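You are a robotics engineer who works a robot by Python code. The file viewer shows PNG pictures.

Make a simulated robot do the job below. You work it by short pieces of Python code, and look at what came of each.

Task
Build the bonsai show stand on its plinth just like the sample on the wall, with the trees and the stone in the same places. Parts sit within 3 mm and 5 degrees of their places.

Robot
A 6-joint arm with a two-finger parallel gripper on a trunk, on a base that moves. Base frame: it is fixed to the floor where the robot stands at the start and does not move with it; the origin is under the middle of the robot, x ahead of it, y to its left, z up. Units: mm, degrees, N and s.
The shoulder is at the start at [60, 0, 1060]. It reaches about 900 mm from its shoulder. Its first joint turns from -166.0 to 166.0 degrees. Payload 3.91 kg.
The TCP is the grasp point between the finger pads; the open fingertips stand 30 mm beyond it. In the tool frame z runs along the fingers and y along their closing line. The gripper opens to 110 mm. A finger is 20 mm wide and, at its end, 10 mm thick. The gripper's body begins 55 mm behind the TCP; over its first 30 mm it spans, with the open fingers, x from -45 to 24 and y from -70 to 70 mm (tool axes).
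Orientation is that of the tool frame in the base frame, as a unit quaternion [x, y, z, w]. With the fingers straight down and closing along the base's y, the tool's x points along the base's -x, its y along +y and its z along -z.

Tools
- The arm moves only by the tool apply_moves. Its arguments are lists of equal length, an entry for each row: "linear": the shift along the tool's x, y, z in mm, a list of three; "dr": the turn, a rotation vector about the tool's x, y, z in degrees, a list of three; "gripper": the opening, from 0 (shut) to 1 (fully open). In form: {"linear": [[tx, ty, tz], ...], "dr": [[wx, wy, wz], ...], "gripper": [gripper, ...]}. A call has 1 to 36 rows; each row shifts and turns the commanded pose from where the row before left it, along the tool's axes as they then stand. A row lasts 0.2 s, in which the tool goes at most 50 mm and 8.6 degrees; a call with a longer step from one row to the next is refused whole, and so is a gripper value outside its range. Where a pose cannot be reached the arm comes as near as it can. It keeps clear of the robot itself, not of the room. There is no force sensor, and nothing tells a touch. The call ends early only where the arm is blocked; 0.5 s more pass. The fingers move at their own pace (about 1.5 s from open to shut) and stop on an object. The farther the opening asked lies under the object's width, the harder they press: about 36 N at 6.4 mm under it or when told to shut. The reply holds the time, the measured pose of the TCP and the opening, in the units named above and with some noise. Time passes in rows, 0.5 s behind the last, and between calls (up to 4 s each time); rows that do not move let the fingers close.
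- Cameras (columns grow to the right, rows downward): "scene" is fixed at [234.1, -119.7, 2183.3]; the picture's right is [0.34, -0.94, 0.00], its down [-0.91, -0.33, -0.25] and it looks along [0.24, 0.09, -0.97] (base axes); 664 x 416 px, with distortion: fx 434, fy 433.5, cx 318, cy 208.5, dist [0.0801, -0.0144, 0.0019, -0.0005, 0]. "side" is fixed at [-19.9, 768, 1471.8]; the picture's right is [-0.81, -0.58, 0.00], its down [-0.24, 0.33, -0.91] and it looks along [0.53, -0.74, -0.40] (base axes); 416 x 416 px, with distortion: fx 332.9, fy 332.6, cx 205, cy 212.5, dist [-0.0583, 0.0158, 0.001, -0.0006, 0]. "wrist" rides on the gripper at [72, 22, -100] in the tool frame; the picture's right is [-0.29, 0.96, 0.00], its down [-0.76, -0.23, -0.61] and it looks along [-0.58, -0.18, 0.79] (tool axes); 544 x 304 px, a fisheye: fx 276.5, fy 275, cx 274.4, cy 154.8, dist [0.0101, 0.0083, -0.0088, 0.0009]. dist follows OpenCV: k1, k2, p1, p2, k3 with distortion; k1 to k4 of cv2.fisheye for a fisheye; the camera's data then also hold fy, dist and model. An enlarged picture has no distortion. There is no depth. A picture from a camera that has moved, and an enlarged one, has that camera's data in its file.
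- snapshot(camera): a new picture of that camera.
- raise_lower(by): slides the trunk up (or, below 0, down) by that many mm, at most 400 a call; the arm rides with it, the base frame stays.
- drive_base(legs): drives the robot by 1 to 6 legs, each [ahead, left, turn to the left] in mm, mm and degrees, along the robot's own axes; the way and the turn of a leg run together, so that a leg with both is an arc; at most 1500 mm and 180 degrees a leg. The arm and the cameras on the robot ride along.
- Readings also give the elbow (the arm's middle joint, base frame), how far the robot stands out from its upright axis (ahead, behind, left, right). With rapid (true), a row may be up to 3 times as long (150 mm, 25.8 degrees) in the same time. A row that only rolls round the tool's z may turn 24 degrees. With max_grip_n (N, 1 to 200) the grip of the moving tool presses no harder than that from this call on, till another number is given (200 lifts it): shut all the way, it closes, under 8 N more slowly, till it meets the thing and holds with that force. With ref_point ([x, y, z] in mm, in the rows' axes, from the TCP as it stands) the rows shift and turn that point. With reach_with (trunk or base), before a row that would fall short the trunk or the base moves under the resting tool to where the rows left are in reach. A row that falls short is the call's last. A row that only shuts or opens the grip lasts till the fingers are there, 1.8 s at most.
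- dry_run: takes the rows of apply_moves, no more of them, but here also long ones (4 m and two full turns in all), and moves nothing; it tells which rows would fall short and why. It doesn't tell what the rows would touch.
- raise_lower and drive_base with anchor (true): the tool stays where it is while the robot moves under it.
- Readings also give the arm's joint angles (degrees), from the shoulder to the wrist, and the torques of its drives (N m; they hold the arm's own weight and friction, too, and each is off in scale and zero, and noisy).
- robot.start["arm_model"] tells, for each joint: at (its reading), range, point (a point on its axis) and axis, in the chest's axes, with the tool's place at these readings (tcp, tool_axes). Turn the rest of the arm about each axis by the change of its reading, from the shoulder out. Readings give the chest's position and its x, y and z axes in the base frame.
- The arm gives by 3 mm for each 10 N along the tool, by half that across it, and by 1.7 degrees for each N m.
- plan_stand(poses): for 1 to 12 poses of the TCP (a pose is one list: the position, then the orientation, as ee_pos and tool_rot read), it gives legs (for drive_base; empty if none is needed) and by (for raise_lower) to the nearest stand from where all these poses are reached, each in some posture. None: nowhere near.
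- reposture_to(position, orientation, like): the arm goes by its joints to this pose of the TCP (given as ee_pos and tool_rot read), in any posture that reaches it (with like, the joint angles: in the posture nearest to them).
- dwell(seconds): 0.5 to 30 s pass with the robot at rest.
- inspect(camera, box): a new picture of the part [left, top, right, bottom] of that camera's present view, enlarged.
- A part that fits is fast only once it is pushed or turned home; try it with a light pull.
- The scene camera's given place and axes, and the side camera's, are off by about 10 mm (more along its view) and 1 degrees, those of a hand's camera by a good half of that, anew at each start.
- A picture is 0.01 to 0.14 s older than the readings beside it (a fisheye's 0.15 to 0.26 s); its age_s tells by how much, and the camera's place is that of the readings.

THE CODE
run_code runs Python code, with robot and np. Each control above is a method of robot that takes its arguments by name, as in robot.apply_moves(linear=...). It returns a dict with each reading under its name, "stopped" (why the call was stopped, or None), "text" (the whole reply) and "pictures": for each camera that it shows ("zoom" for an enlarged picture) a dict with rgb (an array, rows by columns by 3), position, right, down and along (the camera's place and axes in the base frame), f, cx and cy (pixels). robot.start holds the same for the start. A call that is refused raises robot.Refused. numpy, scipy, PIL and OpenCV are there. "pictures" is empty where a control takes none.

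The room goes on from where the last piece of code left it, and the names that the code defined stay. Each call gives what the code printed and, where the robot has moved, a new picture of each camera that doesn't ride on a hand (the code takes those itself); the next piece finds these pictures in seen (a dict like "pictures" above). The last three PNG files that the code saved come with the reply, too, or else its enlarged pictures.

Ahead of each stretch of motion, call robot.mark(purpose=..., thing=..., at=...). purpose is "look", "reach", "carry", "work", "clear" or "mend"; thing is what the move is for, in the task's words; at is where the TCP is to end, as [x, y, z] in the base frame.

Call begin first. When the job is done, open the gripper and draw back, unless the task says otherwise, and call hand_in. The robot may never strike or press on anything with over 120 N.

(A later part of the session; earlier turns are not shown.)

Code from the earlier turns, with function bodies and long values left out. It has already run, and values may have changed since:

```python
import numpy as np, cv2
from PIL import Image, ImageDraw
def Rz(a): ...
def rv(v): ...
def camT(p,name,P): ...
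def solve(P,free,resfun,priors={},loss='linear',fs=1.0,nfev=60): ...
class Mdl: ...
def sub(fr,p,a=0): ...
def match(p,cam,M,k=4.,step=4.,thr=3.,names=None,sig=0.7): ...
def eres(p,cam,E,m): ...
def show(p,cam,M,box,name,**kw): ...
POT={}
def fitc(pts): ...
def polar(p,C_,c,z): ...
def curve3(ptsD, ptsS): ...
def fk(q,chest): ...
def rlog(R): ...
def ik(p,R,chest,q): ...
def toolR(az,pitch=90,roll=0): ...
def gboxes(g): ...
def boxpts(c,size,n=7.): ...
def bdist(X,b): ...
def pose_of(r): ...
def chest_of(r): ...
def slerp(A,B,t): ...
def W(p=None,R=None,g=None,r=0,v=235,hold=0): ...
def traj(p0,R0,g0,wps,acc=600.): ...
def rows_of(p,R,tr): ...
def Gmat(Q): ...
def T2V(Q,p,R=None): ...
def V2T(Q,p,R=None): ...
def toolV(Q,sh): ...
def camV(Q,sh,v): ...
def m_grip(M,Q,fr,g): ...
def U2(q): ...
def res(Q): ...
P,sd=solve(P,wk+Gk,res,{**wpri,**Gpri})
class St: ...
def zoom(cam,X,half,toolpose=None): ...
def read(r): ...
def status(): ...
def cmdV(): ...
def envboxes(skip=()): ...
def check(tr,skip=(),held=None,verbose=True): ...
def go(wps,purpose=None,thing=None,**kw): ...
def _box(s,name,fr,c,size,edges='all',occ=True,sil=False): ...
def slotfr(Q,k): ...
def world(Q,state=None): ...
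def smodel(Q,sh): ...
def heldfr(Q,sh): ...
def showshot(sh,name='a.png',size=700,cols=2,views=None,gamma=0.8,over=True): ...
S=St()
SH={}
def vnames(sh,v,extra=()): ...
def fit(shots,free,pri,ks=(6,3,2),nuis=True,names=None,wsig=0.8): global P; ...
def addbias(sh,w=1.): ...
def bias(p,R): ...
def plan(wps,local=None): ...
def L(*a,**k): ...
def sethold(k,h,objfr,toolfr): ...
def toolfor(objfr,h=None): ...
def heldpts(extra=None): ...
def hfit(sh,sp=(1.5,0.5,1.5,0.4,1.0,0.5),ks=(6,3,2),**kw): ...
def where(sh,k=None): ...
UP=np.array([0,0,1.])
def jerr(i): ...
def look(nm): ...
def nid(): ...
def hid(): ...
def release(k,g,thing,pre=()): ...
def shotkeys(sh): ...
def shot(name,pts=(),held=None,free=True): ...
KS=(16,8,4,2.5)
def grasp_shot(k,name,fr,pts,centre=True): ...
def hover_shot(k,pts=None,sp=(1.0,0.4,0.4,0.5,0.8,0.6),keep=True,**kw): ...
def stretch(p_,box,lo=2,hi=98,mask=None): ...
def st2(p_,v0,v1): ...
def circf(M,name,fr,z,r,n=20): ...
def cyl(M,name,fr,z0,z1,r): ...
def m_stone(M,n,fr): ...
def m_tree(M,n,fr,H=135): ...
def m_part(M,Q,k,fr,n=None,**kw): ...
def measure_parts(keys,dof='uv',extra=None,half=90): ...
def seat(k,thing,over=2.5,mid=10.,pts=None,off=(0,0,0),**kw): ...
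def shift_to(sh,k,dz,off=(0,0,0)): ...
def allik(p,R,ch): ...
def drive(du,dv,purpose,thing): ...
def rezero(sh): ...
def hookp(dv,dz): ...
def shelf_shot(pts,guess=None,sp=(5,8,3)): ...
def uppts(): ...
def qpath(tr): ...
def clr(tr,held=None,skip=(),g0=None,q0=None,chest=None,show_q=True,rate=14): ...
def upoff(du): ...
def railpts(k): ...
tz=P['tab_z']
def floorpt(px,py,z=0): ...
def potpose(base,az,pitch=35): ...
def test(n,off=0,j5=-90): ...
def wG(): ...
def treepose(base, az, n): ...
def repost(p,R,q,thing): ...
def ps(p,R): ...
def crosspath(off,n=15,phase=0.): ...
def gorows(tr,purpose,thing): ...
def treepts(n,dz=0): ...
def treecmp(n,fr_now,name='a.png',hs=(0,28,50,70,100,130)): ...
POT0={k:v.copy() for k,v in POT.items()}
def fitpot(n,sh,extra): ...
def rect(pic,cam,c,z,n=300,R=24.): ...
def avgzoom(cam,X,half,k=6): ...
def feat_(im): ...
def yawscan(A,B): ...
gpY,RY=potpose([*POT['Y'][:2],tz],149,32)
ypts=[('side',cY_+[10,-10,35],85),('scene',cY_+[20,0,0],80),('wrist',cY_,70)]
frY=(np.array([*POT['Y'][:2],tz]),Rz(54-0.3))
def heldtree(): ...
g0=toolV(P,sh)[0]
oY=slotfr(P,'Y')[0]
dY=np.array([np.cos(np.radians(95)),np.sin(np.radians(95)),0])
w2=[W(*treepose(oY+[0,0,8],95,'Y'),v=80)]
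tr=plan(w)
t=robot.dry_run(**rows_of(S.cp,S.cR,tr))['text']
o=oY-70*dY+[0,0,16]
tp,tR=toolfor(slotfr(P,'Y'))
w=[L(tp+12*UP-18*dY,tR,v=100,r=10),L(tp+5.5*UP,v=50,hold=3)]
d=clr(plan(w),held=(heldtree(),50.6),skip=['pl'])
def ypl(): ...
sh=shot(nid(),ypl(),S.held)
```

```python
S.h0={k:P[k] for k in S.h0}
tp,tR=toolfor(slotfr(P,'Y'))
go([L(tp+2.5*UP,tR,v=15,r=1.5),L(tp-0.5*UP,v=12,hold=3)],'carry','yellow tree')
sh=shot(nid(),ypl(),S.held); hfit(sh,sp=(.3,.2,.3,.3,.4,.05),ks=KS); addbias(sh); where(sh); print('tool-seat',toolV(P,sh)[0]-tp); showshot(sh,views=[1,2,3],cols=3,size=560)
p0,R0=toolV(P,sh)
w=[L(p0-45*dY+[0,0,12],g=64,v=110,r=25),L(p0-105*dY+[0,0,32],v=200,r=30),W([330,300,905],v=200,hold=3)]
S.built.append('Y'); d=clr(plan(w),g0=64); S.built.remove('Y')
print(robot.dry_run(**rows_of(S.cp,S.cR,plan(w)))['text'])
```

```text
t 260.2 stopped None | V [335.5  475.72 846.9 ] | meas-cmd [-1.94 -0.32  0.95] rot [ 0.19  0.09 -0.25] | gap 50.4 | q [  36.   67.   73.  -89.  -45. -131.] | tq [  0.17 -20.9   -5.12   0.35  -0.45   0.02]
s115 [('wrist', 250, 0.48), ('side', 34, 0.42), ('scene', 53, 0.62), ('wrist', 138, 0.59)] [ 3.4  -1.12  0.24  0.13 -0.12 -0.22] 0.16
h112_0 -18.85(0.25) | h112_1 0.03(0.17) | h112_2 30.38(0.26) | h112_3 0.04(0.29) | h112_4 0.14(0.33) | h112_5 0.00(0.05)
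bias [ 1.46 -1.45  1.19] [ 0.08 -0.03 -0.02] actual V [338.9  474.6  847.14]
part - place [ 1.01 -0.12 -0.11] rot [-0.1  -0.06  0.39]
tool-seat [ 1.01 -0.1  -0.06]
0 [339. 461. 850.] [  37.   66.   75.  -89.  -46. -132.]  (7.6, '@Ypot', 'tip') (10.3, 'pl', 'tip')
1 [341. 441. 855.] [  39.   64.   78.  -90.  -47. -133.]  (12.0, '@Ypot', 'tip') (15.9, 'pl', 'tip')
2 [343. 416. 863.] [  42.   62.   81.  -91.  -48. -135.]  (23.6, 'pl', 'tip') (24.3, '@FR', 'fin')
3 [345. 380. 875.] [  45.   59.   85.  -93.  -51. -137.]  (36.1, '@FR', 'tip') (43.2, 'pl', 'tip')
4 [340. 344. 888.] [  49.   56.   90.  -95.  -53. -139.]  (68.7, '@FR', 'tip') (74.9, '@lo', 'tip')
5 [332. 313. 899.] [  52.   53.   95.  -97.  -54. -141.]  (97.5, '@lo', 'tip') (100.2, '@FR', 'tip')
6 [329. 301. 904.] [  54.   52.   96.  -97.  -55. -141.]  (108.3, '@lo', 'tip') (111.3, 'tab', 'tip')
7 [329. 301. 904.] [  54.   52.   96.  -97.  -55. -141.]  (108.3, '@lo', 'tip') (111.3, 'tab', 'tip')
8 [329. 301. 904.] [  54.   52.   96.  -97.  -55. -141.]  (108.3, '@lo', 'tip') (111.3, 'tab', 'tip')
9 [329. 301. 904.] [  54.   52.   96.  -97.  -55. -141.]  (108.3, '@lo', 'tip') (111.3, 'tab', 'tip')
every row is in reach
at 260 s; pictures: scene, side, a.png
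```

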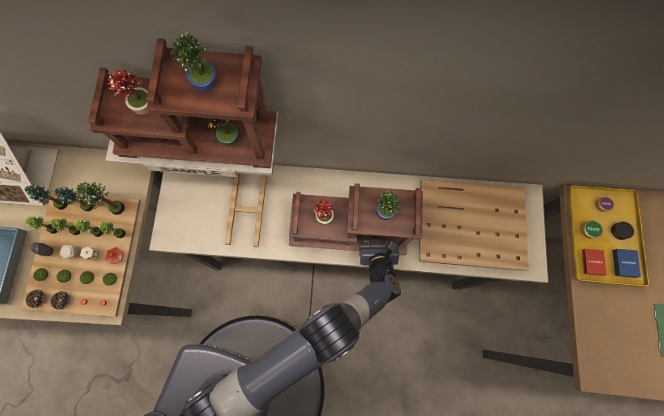

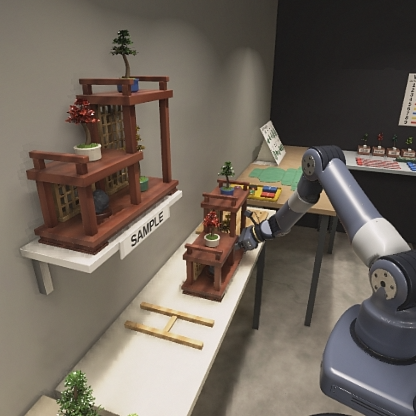

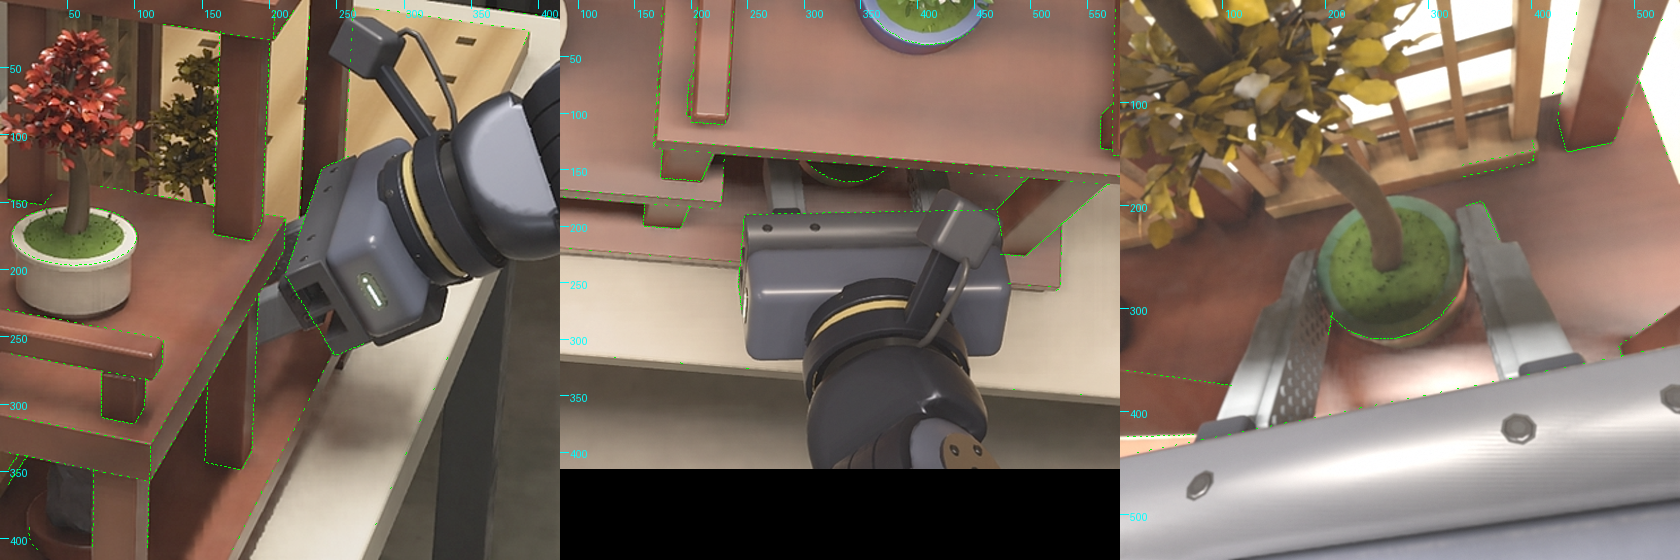

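```python
release('Y',64,'yellow tree')
w=[L(p0-45*dY+[0,0,12],g=64,v=110,r=25),L(p0-105*dY+[0,0,32],v=200,r=30),W([315,295,900],toolR(100,28),g=110,v=200,hold=4)]
t=robot.dry_run(**rows_of(S.cp,S.cR,plan(w)))['text']; assert 'every row' in t,t
go(w,'clear','yellow tree')
tv=T2V(P,S.meas[0])
sh=shot(nid(),[('wrist',oY+[0,0,50],100),('wrist',slotfr(P,'ST')[0]+[0,0,30],100),('scene',tv+[0,90,0],130),('side',tv+[-60,110,40],170)]); fit([sh],[],{},ks=(24,)+KS); addbias(sh)
showshot(sh,views=[1,2,3,4])
for ks_ in(['BL','FL','RL'],['BM','FM','lo','ST'],['BU','FU','RM','R'],['BR','FR','RR','up'],['LS','LT','G','Y']): measure_parts(ks_,half=130)
```

```text
t 260.9 stopped None | V [336.6  477.07 847.  ] | meas-cmd [-0.83  1.03  1.05] rot [ 0.16  0.07 -0.27] | gap 64.1 | q [  36.   67.   73.  -89.  -45. -131.] | tq [ -0.42 -22.55  -5.05   0.42  -0.58   0.04]
t 263.2 stopped None | V [310.74 296.5  899.89] | meas-cmd [-3.09  0.6   0.98] rot [-0.22  0.11 -0.28] | gap 109.7 | q [  55.   54.   97.  -97.  -61. -146.] | tq [ -0.41 -17.27  -3.76   0.39  -0.81   0.07]
s116 [('wrist', 311, 0.51), ('wrist', 184, 0.57), ('wrist', 356, 0.49), ('scene', 42, 0.37), ('side', 39, 0.32)] [ 3.94 -1.06  0.39  0.22  0.15 -0.14] -0.03

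bias [ 0.85 -0.47  1.38] [-0.07  0.11 -0.02] actual V [314.68 295.44 900.28]
BL [ 0.01  0.07  0.57 -2.68] sd [1.82 0.79 1.47 0.71]
FL [ 0.54  0.47  0.15 -2.88] sd [0.12 0.06 0.2  0.49]
RL [ 0.57  0.29 -0.49  0.29] sd [0.04 0.05 0.05 0.06]
BM [0. 0. 0. 0.] sd [3. 3. 2. 3.]
FM [-0.28  0.25  0.38 -0.57] sd [0.13 0.08 0.29 0.56]
lo [ 0.02  0.07 -0.01 -0.03] sd [0.04 0.03 0.04 0.02]
ST [ 0.47 -0.12  0.27 -0.  ] sd [2.13 0.7  1.52 0.01]
BU [0.15 0.22 0.24 0.39] sd [2.22 0.86 1.23 2.36]
FU [-0.11 -0.45  0.48 -0.99] sd [0.11 0.05 0.16 0.36]
RM [-0.45  0.07  0.12  0.06] sd [0.04 0.04 0.04 0.05]
R [ 0.31  0.19 -0.68  0.  ] sd [0.15 0.07 0.12 0.01]
BR [0. 0. 0. 0.] sd [3. 3. 2. 3.]
FR [-0.31  0.57  0.45 -0.97] sd [0.09 0.06 0.24 0.46]
RR [-0.34  0.22  0.15  0.26] sd [0.04 0.05 0.07 0.04]
up [-0.11  0.23 -0.12  0.18] sd [0.03 0.03 0.05 0.02]
LS [ 0.25  0.07 -0.24  0.23] sd [1.91 0.78 1.46 0.13]
LT [ 0. -0. -0. -0.] sd [3. 3. 2. 3.]
G [-0.84 -0.05 -0.56  0.  ] sd [0.07 0.08 0.19 0.01]
Y [ 1.71 -0.23  0.09  0.  ] sd [0.4  0.42 1.98 0.01]
at 263 s; pictures: scene, side, a.png
```

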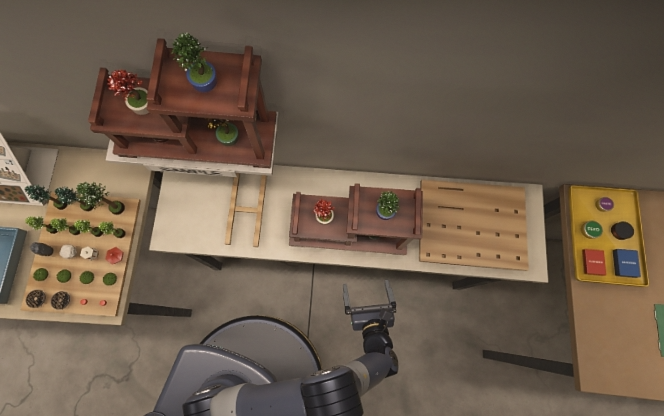

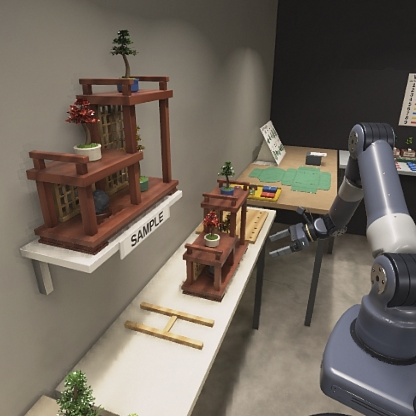

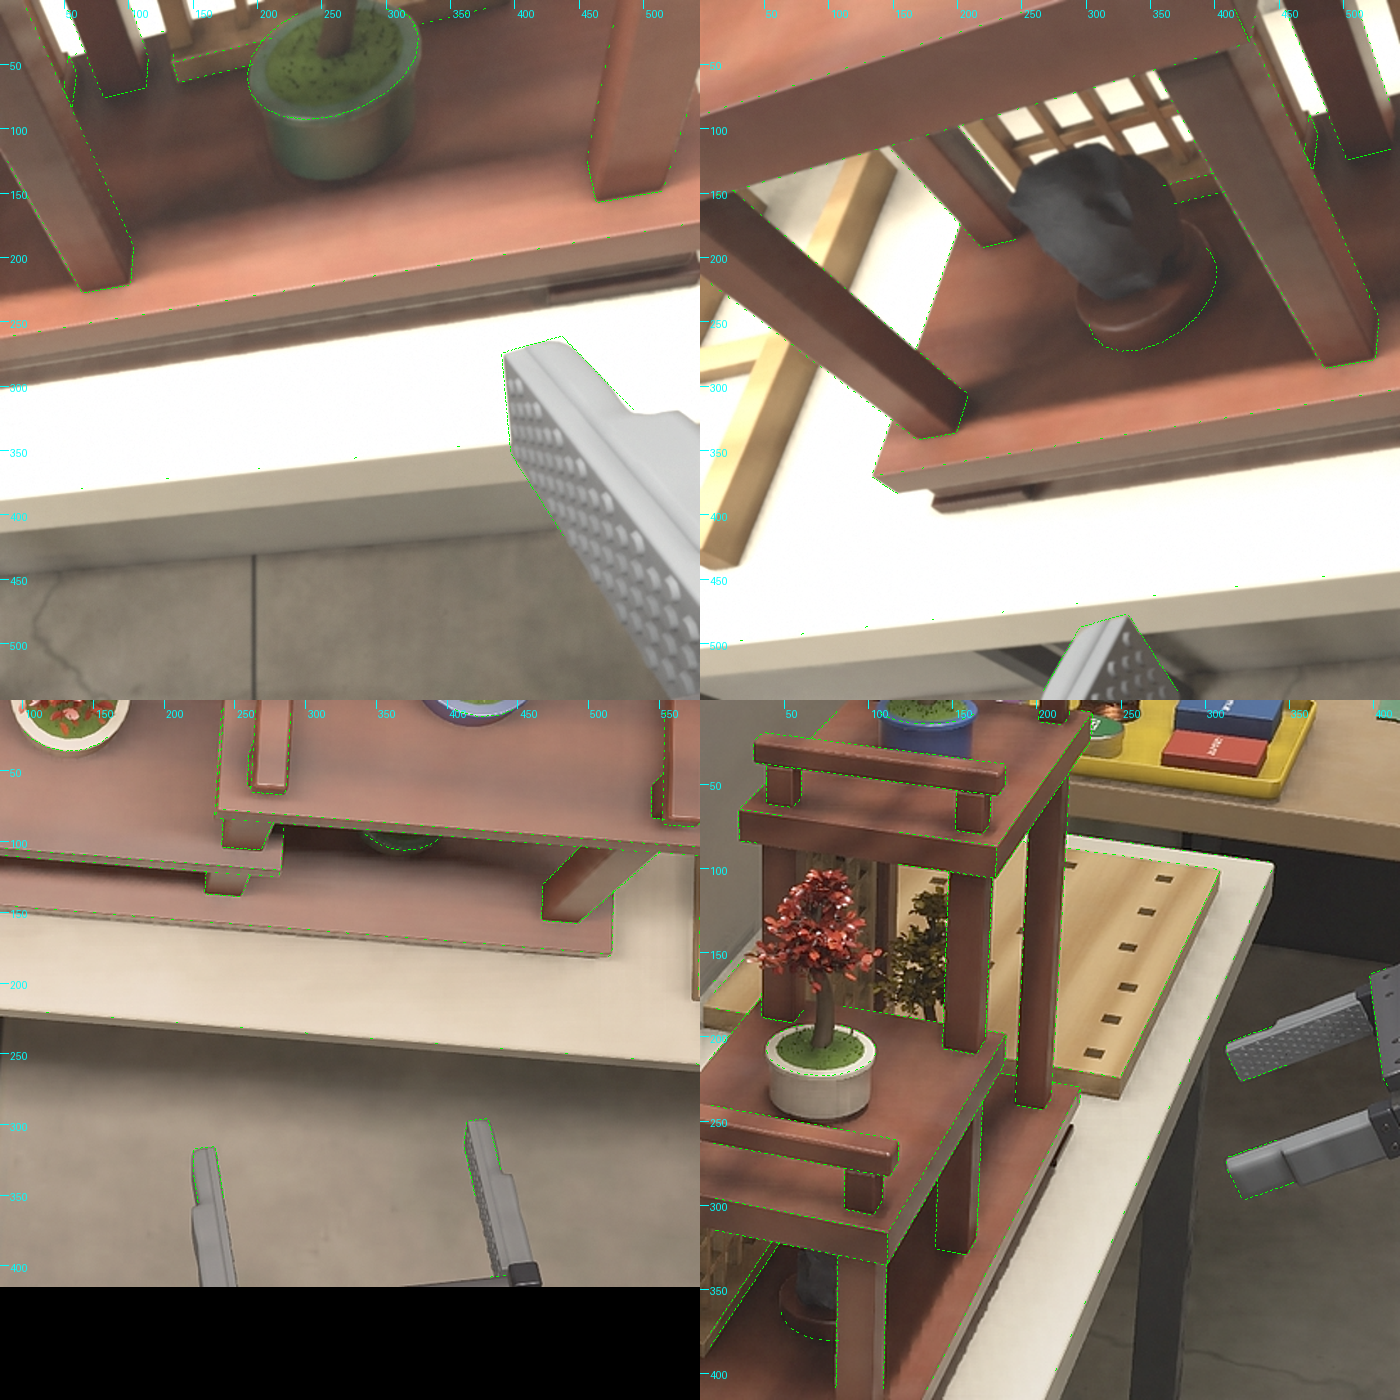

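```python
def measure2(keys,wpts,name):
    views=[]
    for X,hf in wpts: z=zoom('wrist',X,hf); views.append((z,camV(P,sh,(z,'wrist')),2.0))
    for k in keys:
        x=slotfr(P,k)[0]+[0,0,35]
        for cam,hf in(('side',50),('scene',40)): z=avgzoom(cam,x,hf,3); views.append((z,camT(z,cam,P),1.))
    Q=dict(P); free=[]; pri={}
    for k in keys:
        for d in 'uvza': Q['d'+k+d]=0.; free.append('d'+k+d); pri['d'+k+d]=(0,{'u':2,'v':2,'z':.5,'a':4 if k not in('ST','Y','R','G') else .01}[d])
    def mod(Q):
        M=world(Q,(S.rack,[b for b in S.built if b not in keys],S.loose))
        for k in keys: m_part(M,Q,k,sub(slotfr(Q,k),[Q['d'+k+d] for d in 'uvz'],Q['d'+k+'a']),'#'+k)
        m_grip(M,Q,toolV(P,sh),S.gap); return M
    for kk in(4,2.5,2):
        M=mod(Q); ms=[match(p,c,M,k=kk*s,step=3,names=['#'],thr=2.5) for p,c,s in views]
        def res(Q):
            E=mod(Q).edges(); return np.concatenate([eres(p,c,E,m)/s for (p,c,s),m in zip(views,ms) if len(m['I'])])
        Q,sd=solve(Q,free,res,pri,loss='cauchy',fs=0.7,nfev=12)
    for k in keys: print(k,np.array([Q['d'+k+d] for d in 'uvza']),'sd',np.array([sd['d'+k+d] for d in 'uvza']))
    O=Image.new('RGB',(1500,500*((len(wpts)+2)//3)))
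    for i,(p,c,s) in enumerate(views[:len(wpts)]):
        H,Wd=p['rgb'].shape[:2]; O.paste(show(p,c,mod(Q),[0,0,Wd,H],None,maxs=500,gamma=.6),((i%3)*500,(i//3)*500))
    O.save(name)
sl=lambda k,dz=15: slotfr(P,k)[0]+[0,0,dz]
measure2(['FL','BL','ST','FM','BM','Y','FR','BR','LS','LT'],[(sl('FL',20),35),(sl('BL',20),40),(sl('ST'),45),(sl('FM',20),35),(sl('BM',15),40),(sl('Y',20),45),(sl('FR',20),35),(sl('BR',10),40),(sl('LS',20),70)],'a.png')
```

```text
FL [-0.03  0.34 -0.08 -2.58] sd [0.05 0.02 0.09 0.27]
BL [ 0.12  0.17 -0.13 -2.01] sd [0.07 0.04 0.07 0.4 ]
ST [1.13 0.17 0.48 0.  ] sd [0.13 0.13 0.14 0.01]
FM [-0.36  0.32 -0.21 -1.74] sd [0.03 0.03 0.07 0.26]
BM [-0.73  1.63  0.09  1.94] sd [0.23 0.68 0.46 0.8 ]
Y [ 0.78 -0.07  0.08  0.  ] sd [0.08 0.12 0.12 0.01]
FR [-0.37  0.45 -0.08 -0.41] sd [0.04 0.04 0.07 0.25]
BR [-0.2   0.17  0.01 -1.16] sd [0.3  0.69 0.47 1.36]
LS [-0.21 -0.24  0.24  0.23] sd [0.06 0.06 0.09 0.06]
LT [-0.73  0.3  -0.01  0.37] sd [0.19 0.69 0.46 0.14]
at 263 s; pictures: a.png
```

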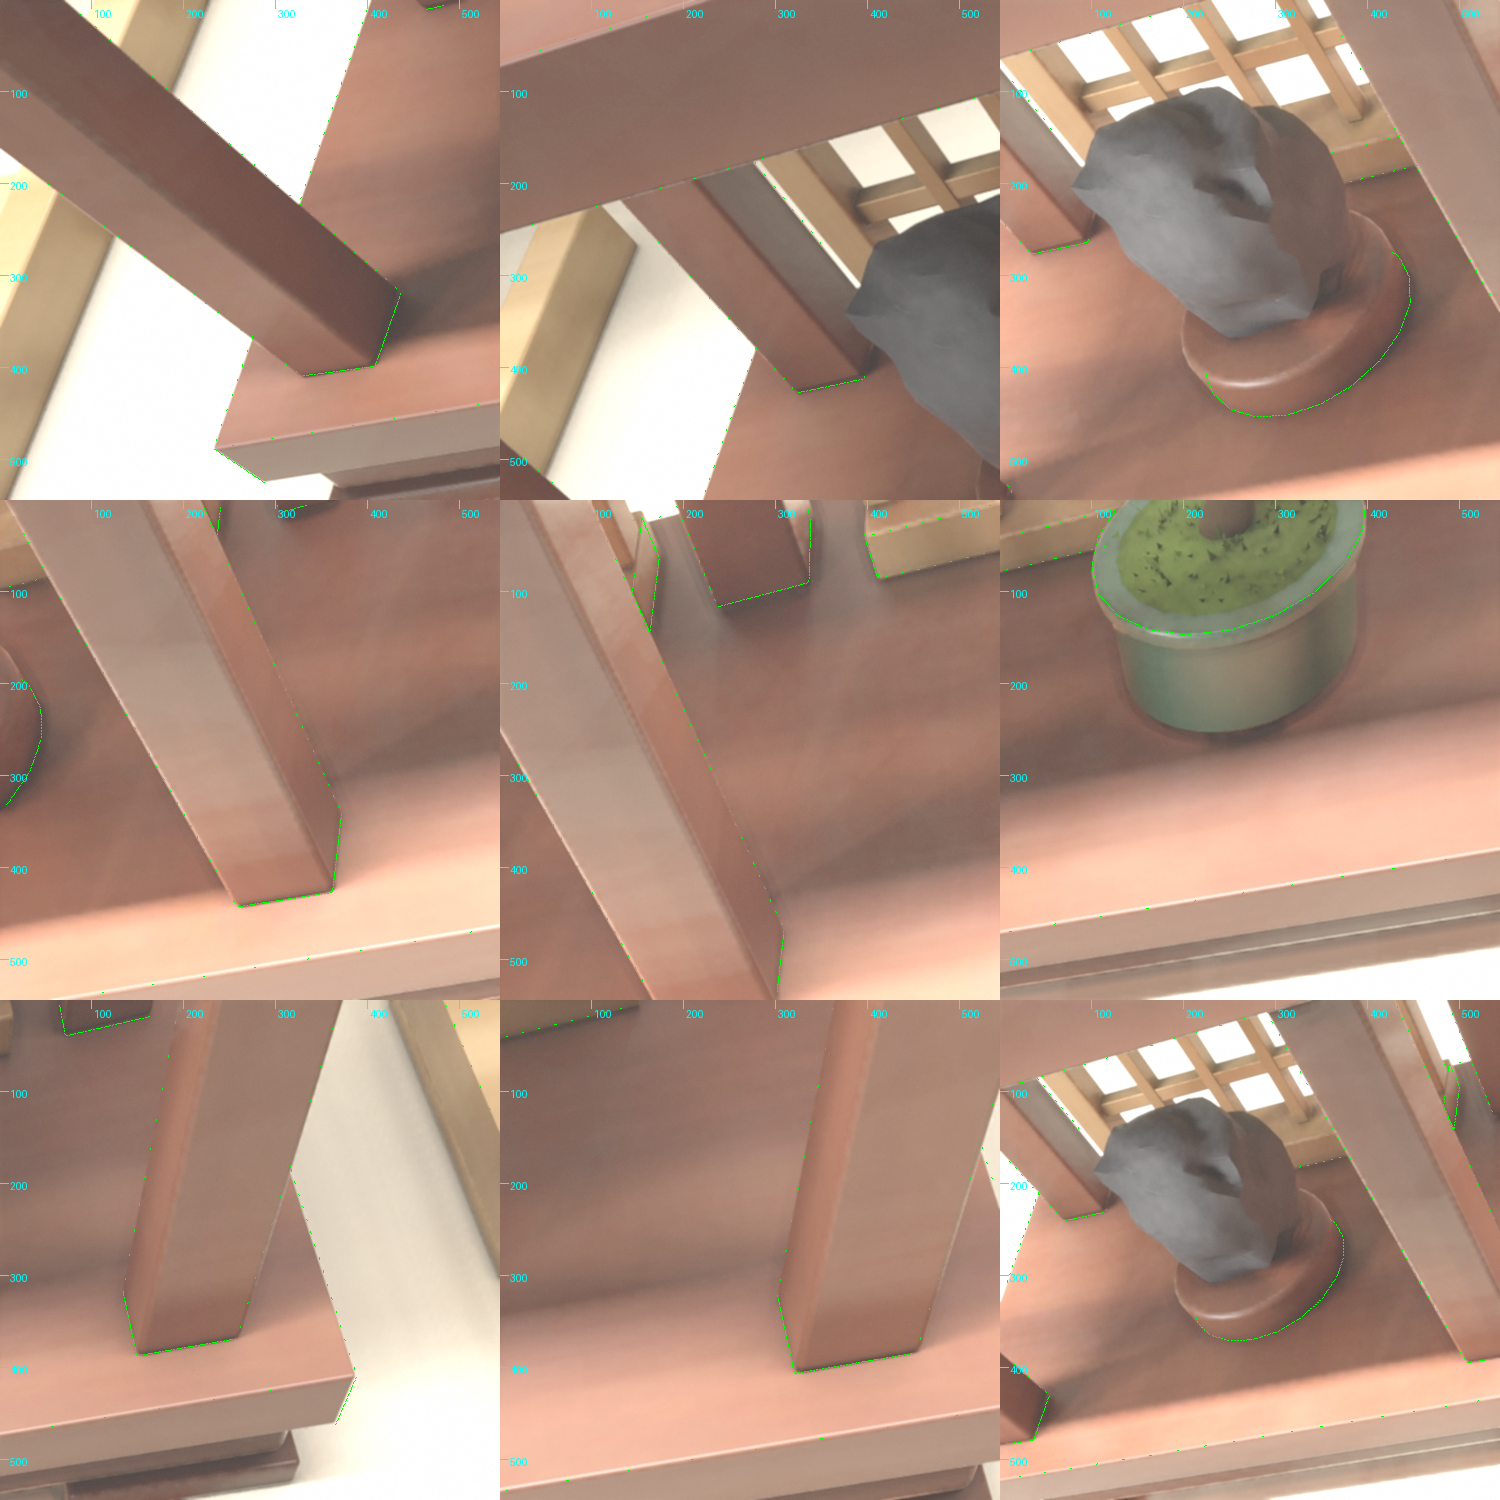

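```python
for n,zs_ in(('G',2*(P['H']+P['shT'])),('R',P['H']+P['shT'])):
    cs=np.array([*POT[n][2:4],P['S_z']+zs_+28]); cb=slotfr(P,n)[0]+[0,0,28]
    zS=avgzoom('scene',cs,30); zT=avgzoom('scene',cb,30)
    print(n,yawscan(feat_(rect(zS,camT(zS,'scene',P),cs,cs[2])),feat_(rect(zT,camT(zT,'scene',P),cb,cb[2])))[:4])
g_=lambda z:Image.fromarray((255*(z['rgb']/255.)**0.75).astype(np.uint8)).resize((750,750),Image.BICUBIC)
O=Image.new('RGB',(1500,750)); O.paste(g_(zoom('side',np.array([-160,621,1370.]),260)),(0,0)); O.paste(g_(zoom('side',np.array([240,498,985.]),250)),(750,0)); O.save('a.png')
O=Image.new('RGB',(1328,832))
a0=robot.start['pictures']['scene']['rgb']; a1=robot.snapshot(camera='scene')['pictures']['scene']['rgb']
b0=robot.start['pictures']['side']['rgb']; b1=robot.snapshot(camera='side')['pictures']['side']['rgb']
df=lambda x,y:Image.fromarray(np.clip(4*np.abs(x.astype(float)*y.mean()/x.mean()-y),0,255).astype(np.uint8))
O.paste(Image.fromarray(a0),(0,0)); O.paste(Image.fromarray(a1),(664,0)); O.paste(df(a0,a1),(0,416)); O.paste(df(b0,b1),(664,416)); O.save('b.png')
```

```text
G [(0.12, 338), (0.12, 336), (0.12, 314), (0.12, 312)]
R [(0.21, 4), (0.21, 2), (0.21, 0), (0.2, 328)]
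at 263 s; pictures: a.png, b.png
```

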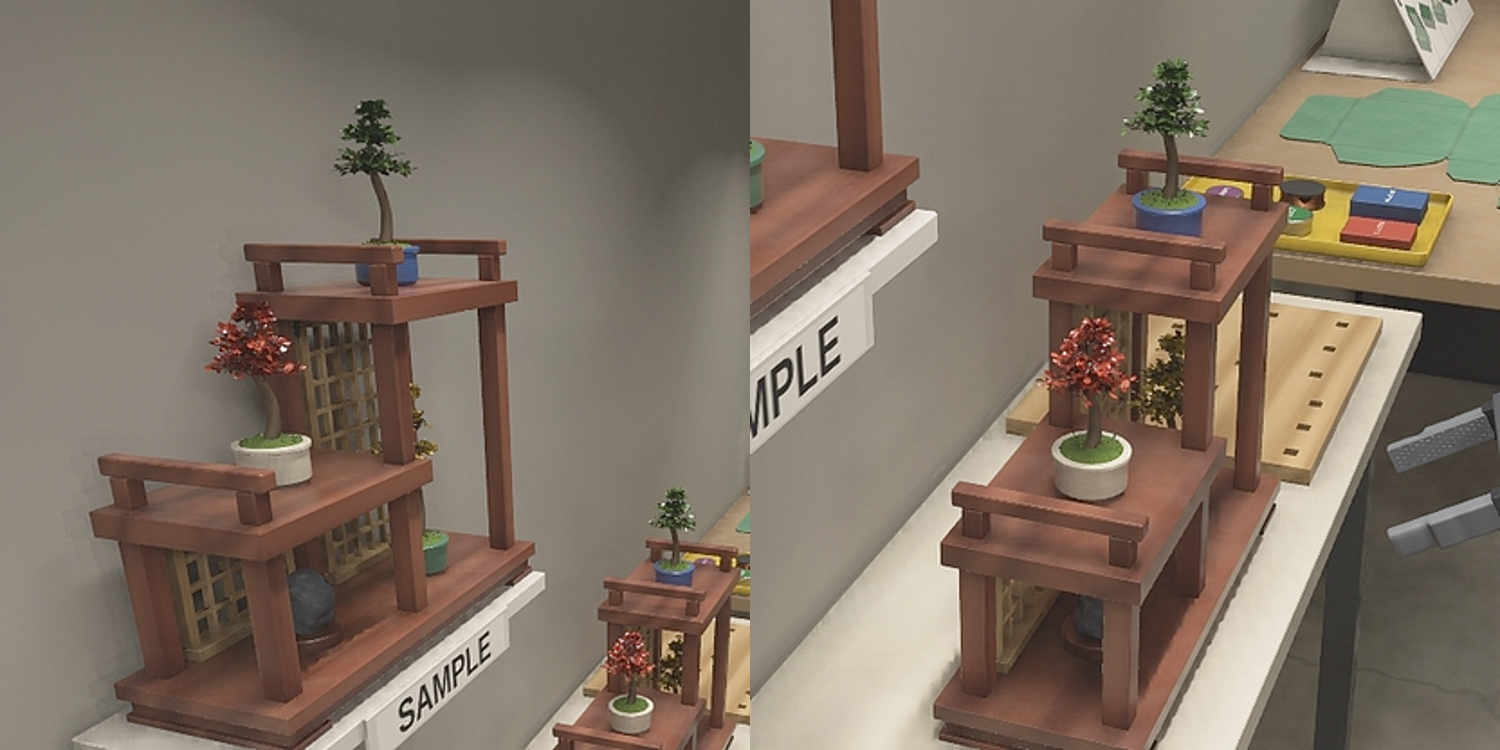

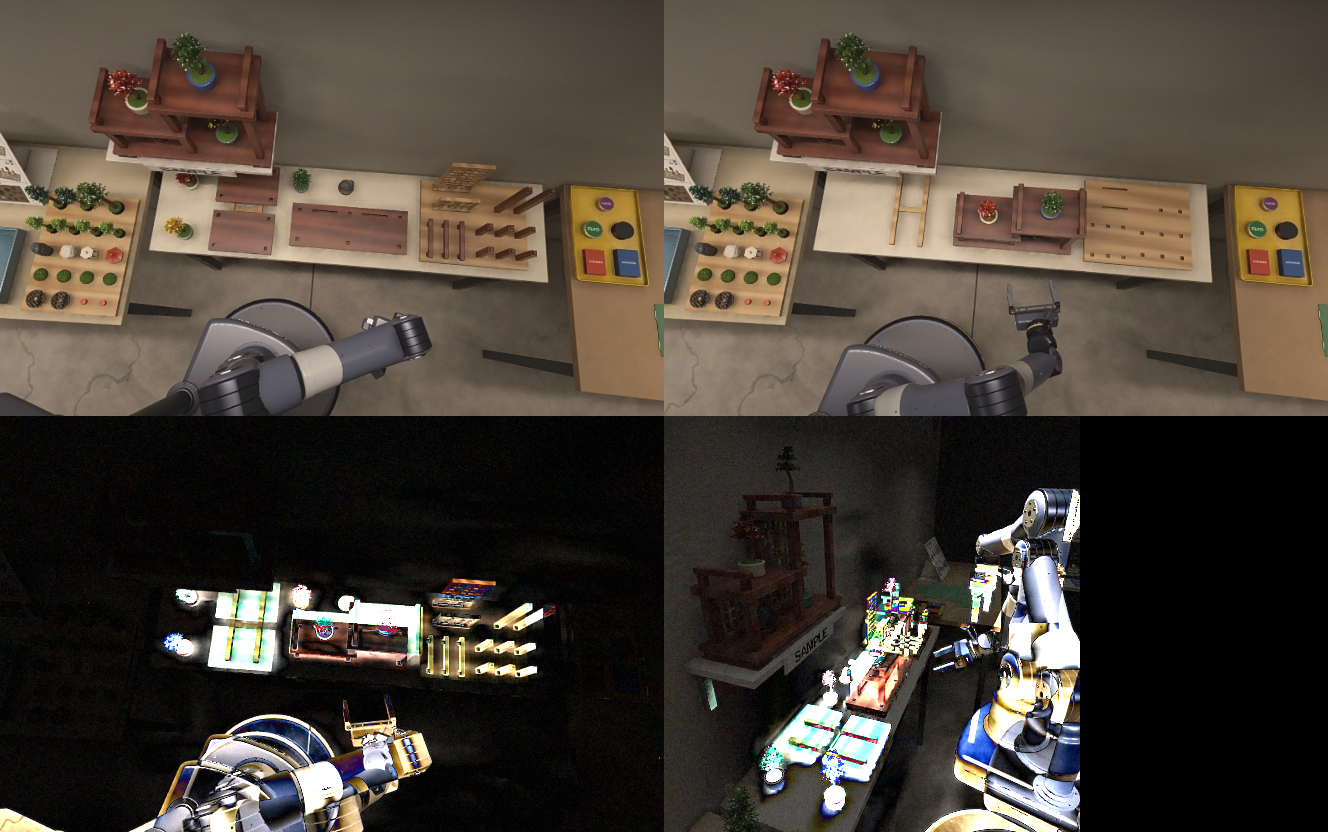

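```python
ims=[]
for n,zs_,sid in(('G',2*(P['H']+P['shT']),'s98'),('R',P['H']+P['shT'],'s104')):
    cs=np.array([*POT[n][2:4],P['S_z']+zs_+28]); zS=avgzoom('scene',cs,30); s_=SH[sid]; v=s_['views'][-1]; ct=np.array([*POT0[n][:2],tz+28])
    A=rect(zS,camT(zS,'scene',P),cs,cs[2]); B=rect(v[0],camV(P,s_,v),ct,ct[2]); print(n,'table vs sample',yawscan(feat_(A),feat_(B))[:5])
    a={'G':96,'R':-80}[n]; ims.append(np.hstack([A,cv2.warpAffine(B,cv2.getRotationMatrix2D((149.5,149.5),a,1),(300,300))]))
Image.fromarray(np.vstack(ims)).resize((1200,1200),Image.BICUBIC).save('a.png')
```

```text
G table vs sample [(0.47, 262), (0.42, 264), (0.34, 260), (0.27, 258), (0.25, 266)]
R table vs sample [(0.42, 78), (0.41, 80), (0.35, 76), (0.34, 82), (0.27, 74)]
at 263 s; pictures: a.png
```

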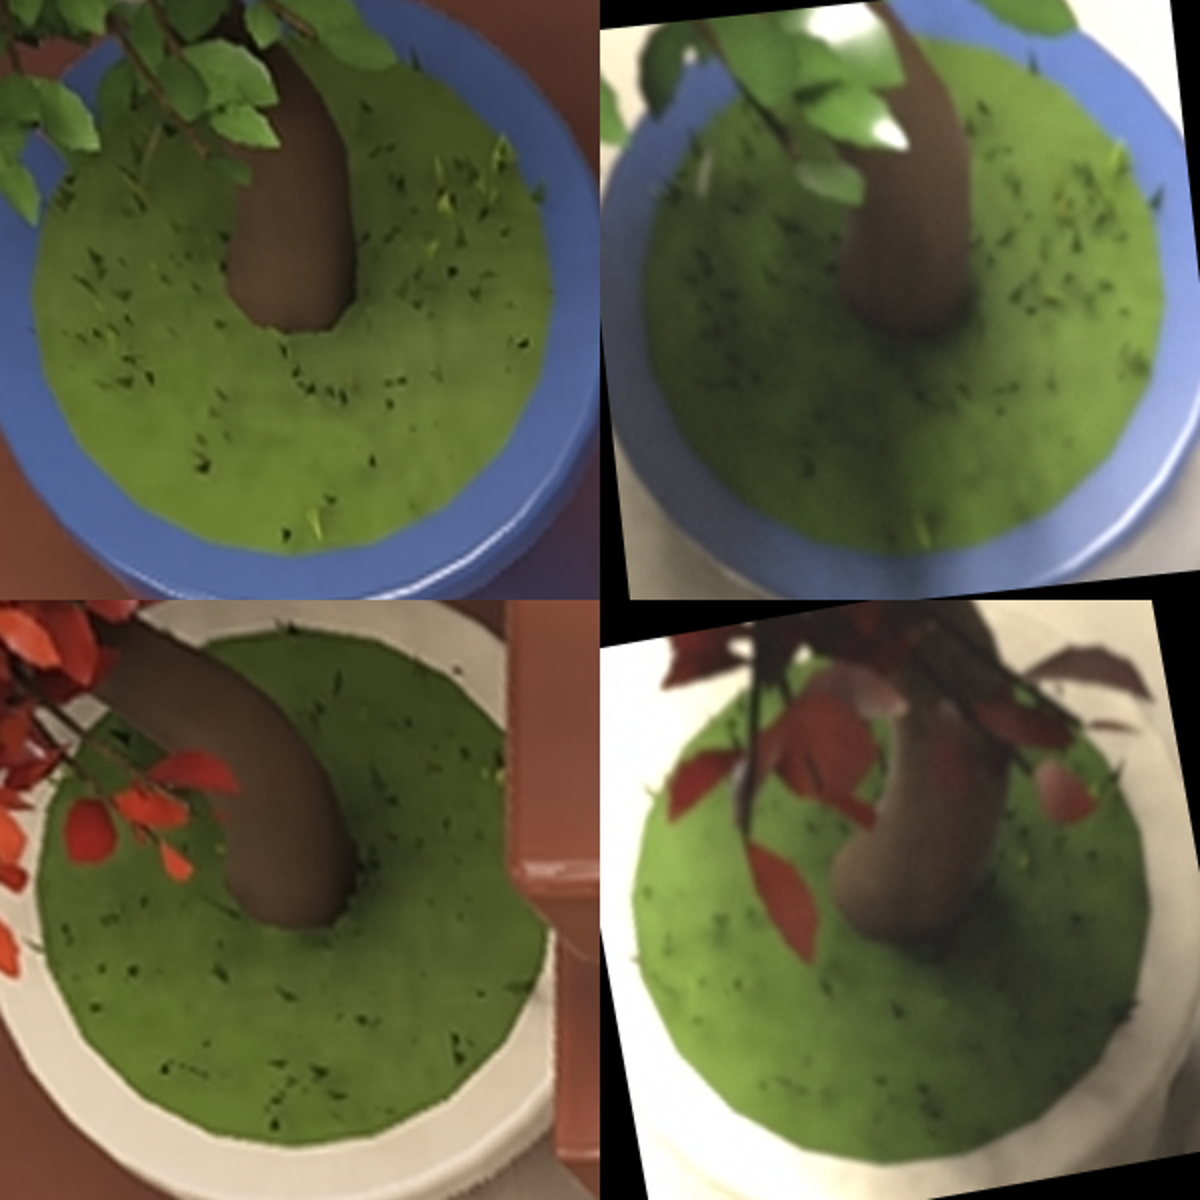

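```python
for n,zs_,sid in(('G',2*(P['H']+P['shT']),'s103'),('R',P['H']+P['shT'],'s108'),('Y',0,'s115')):
    cs=np.array([*POT[n][2:4],P['S_z']+zs_+28]); zS=avgzoom('scene',cs,30); s_=SH[sid]; v=s_['views'][-1]; ct=heldfr(P,s_)[0]+[0,0,28]
    A=rect(zS,camT(zS,'scene',P),cs,cs[2]); B=rect(v[0],camV(P,s_,v),ct,ct[2]); print(n,'placed vs sample',yawscan(feat_(A),feat_(B))[:5])
print(S.last['finger_gap'],S.last['ee_pos'])
```

```text
G placed vs sample [(0.25, 358), (0.25, 0), (0.2, 356), (0.18, 354), (0.18, 348)]
R placed vs sample [(0.43, 2), (0.42, 0), (0.41, 358), (0.39, 4), (0.36, 356)]
Y placed vs sample [(0.58, 0), (0.55, 2), (0.48, 358), (0.41, 4), (0.33, 356)]
109.7 [368.6, -221.6, 894.4]
at 263 s; pictures: 1038_zoom.png, 1039_zoom.png, 1040_zoom.png
```

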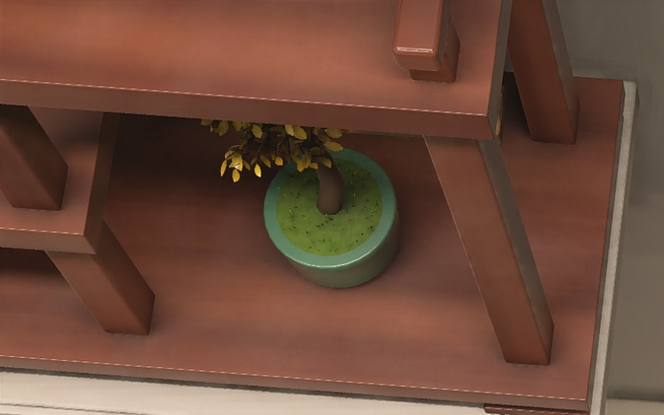

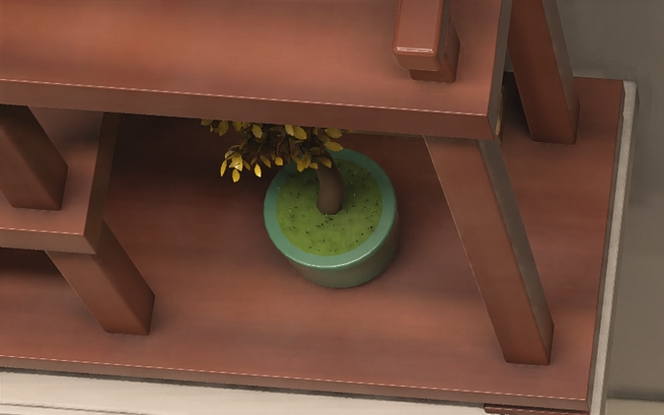

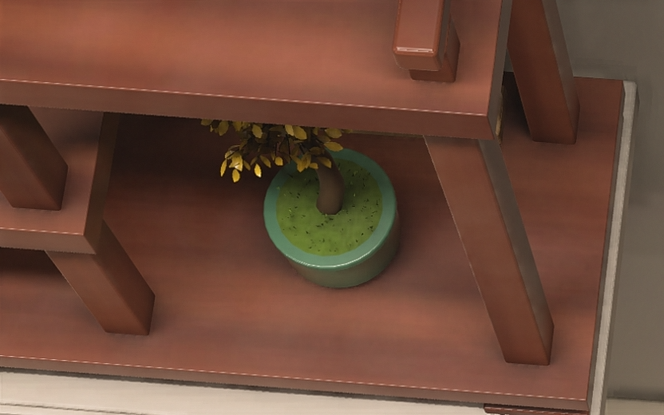

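Request:
hand_in()

```text
Handed in.
```

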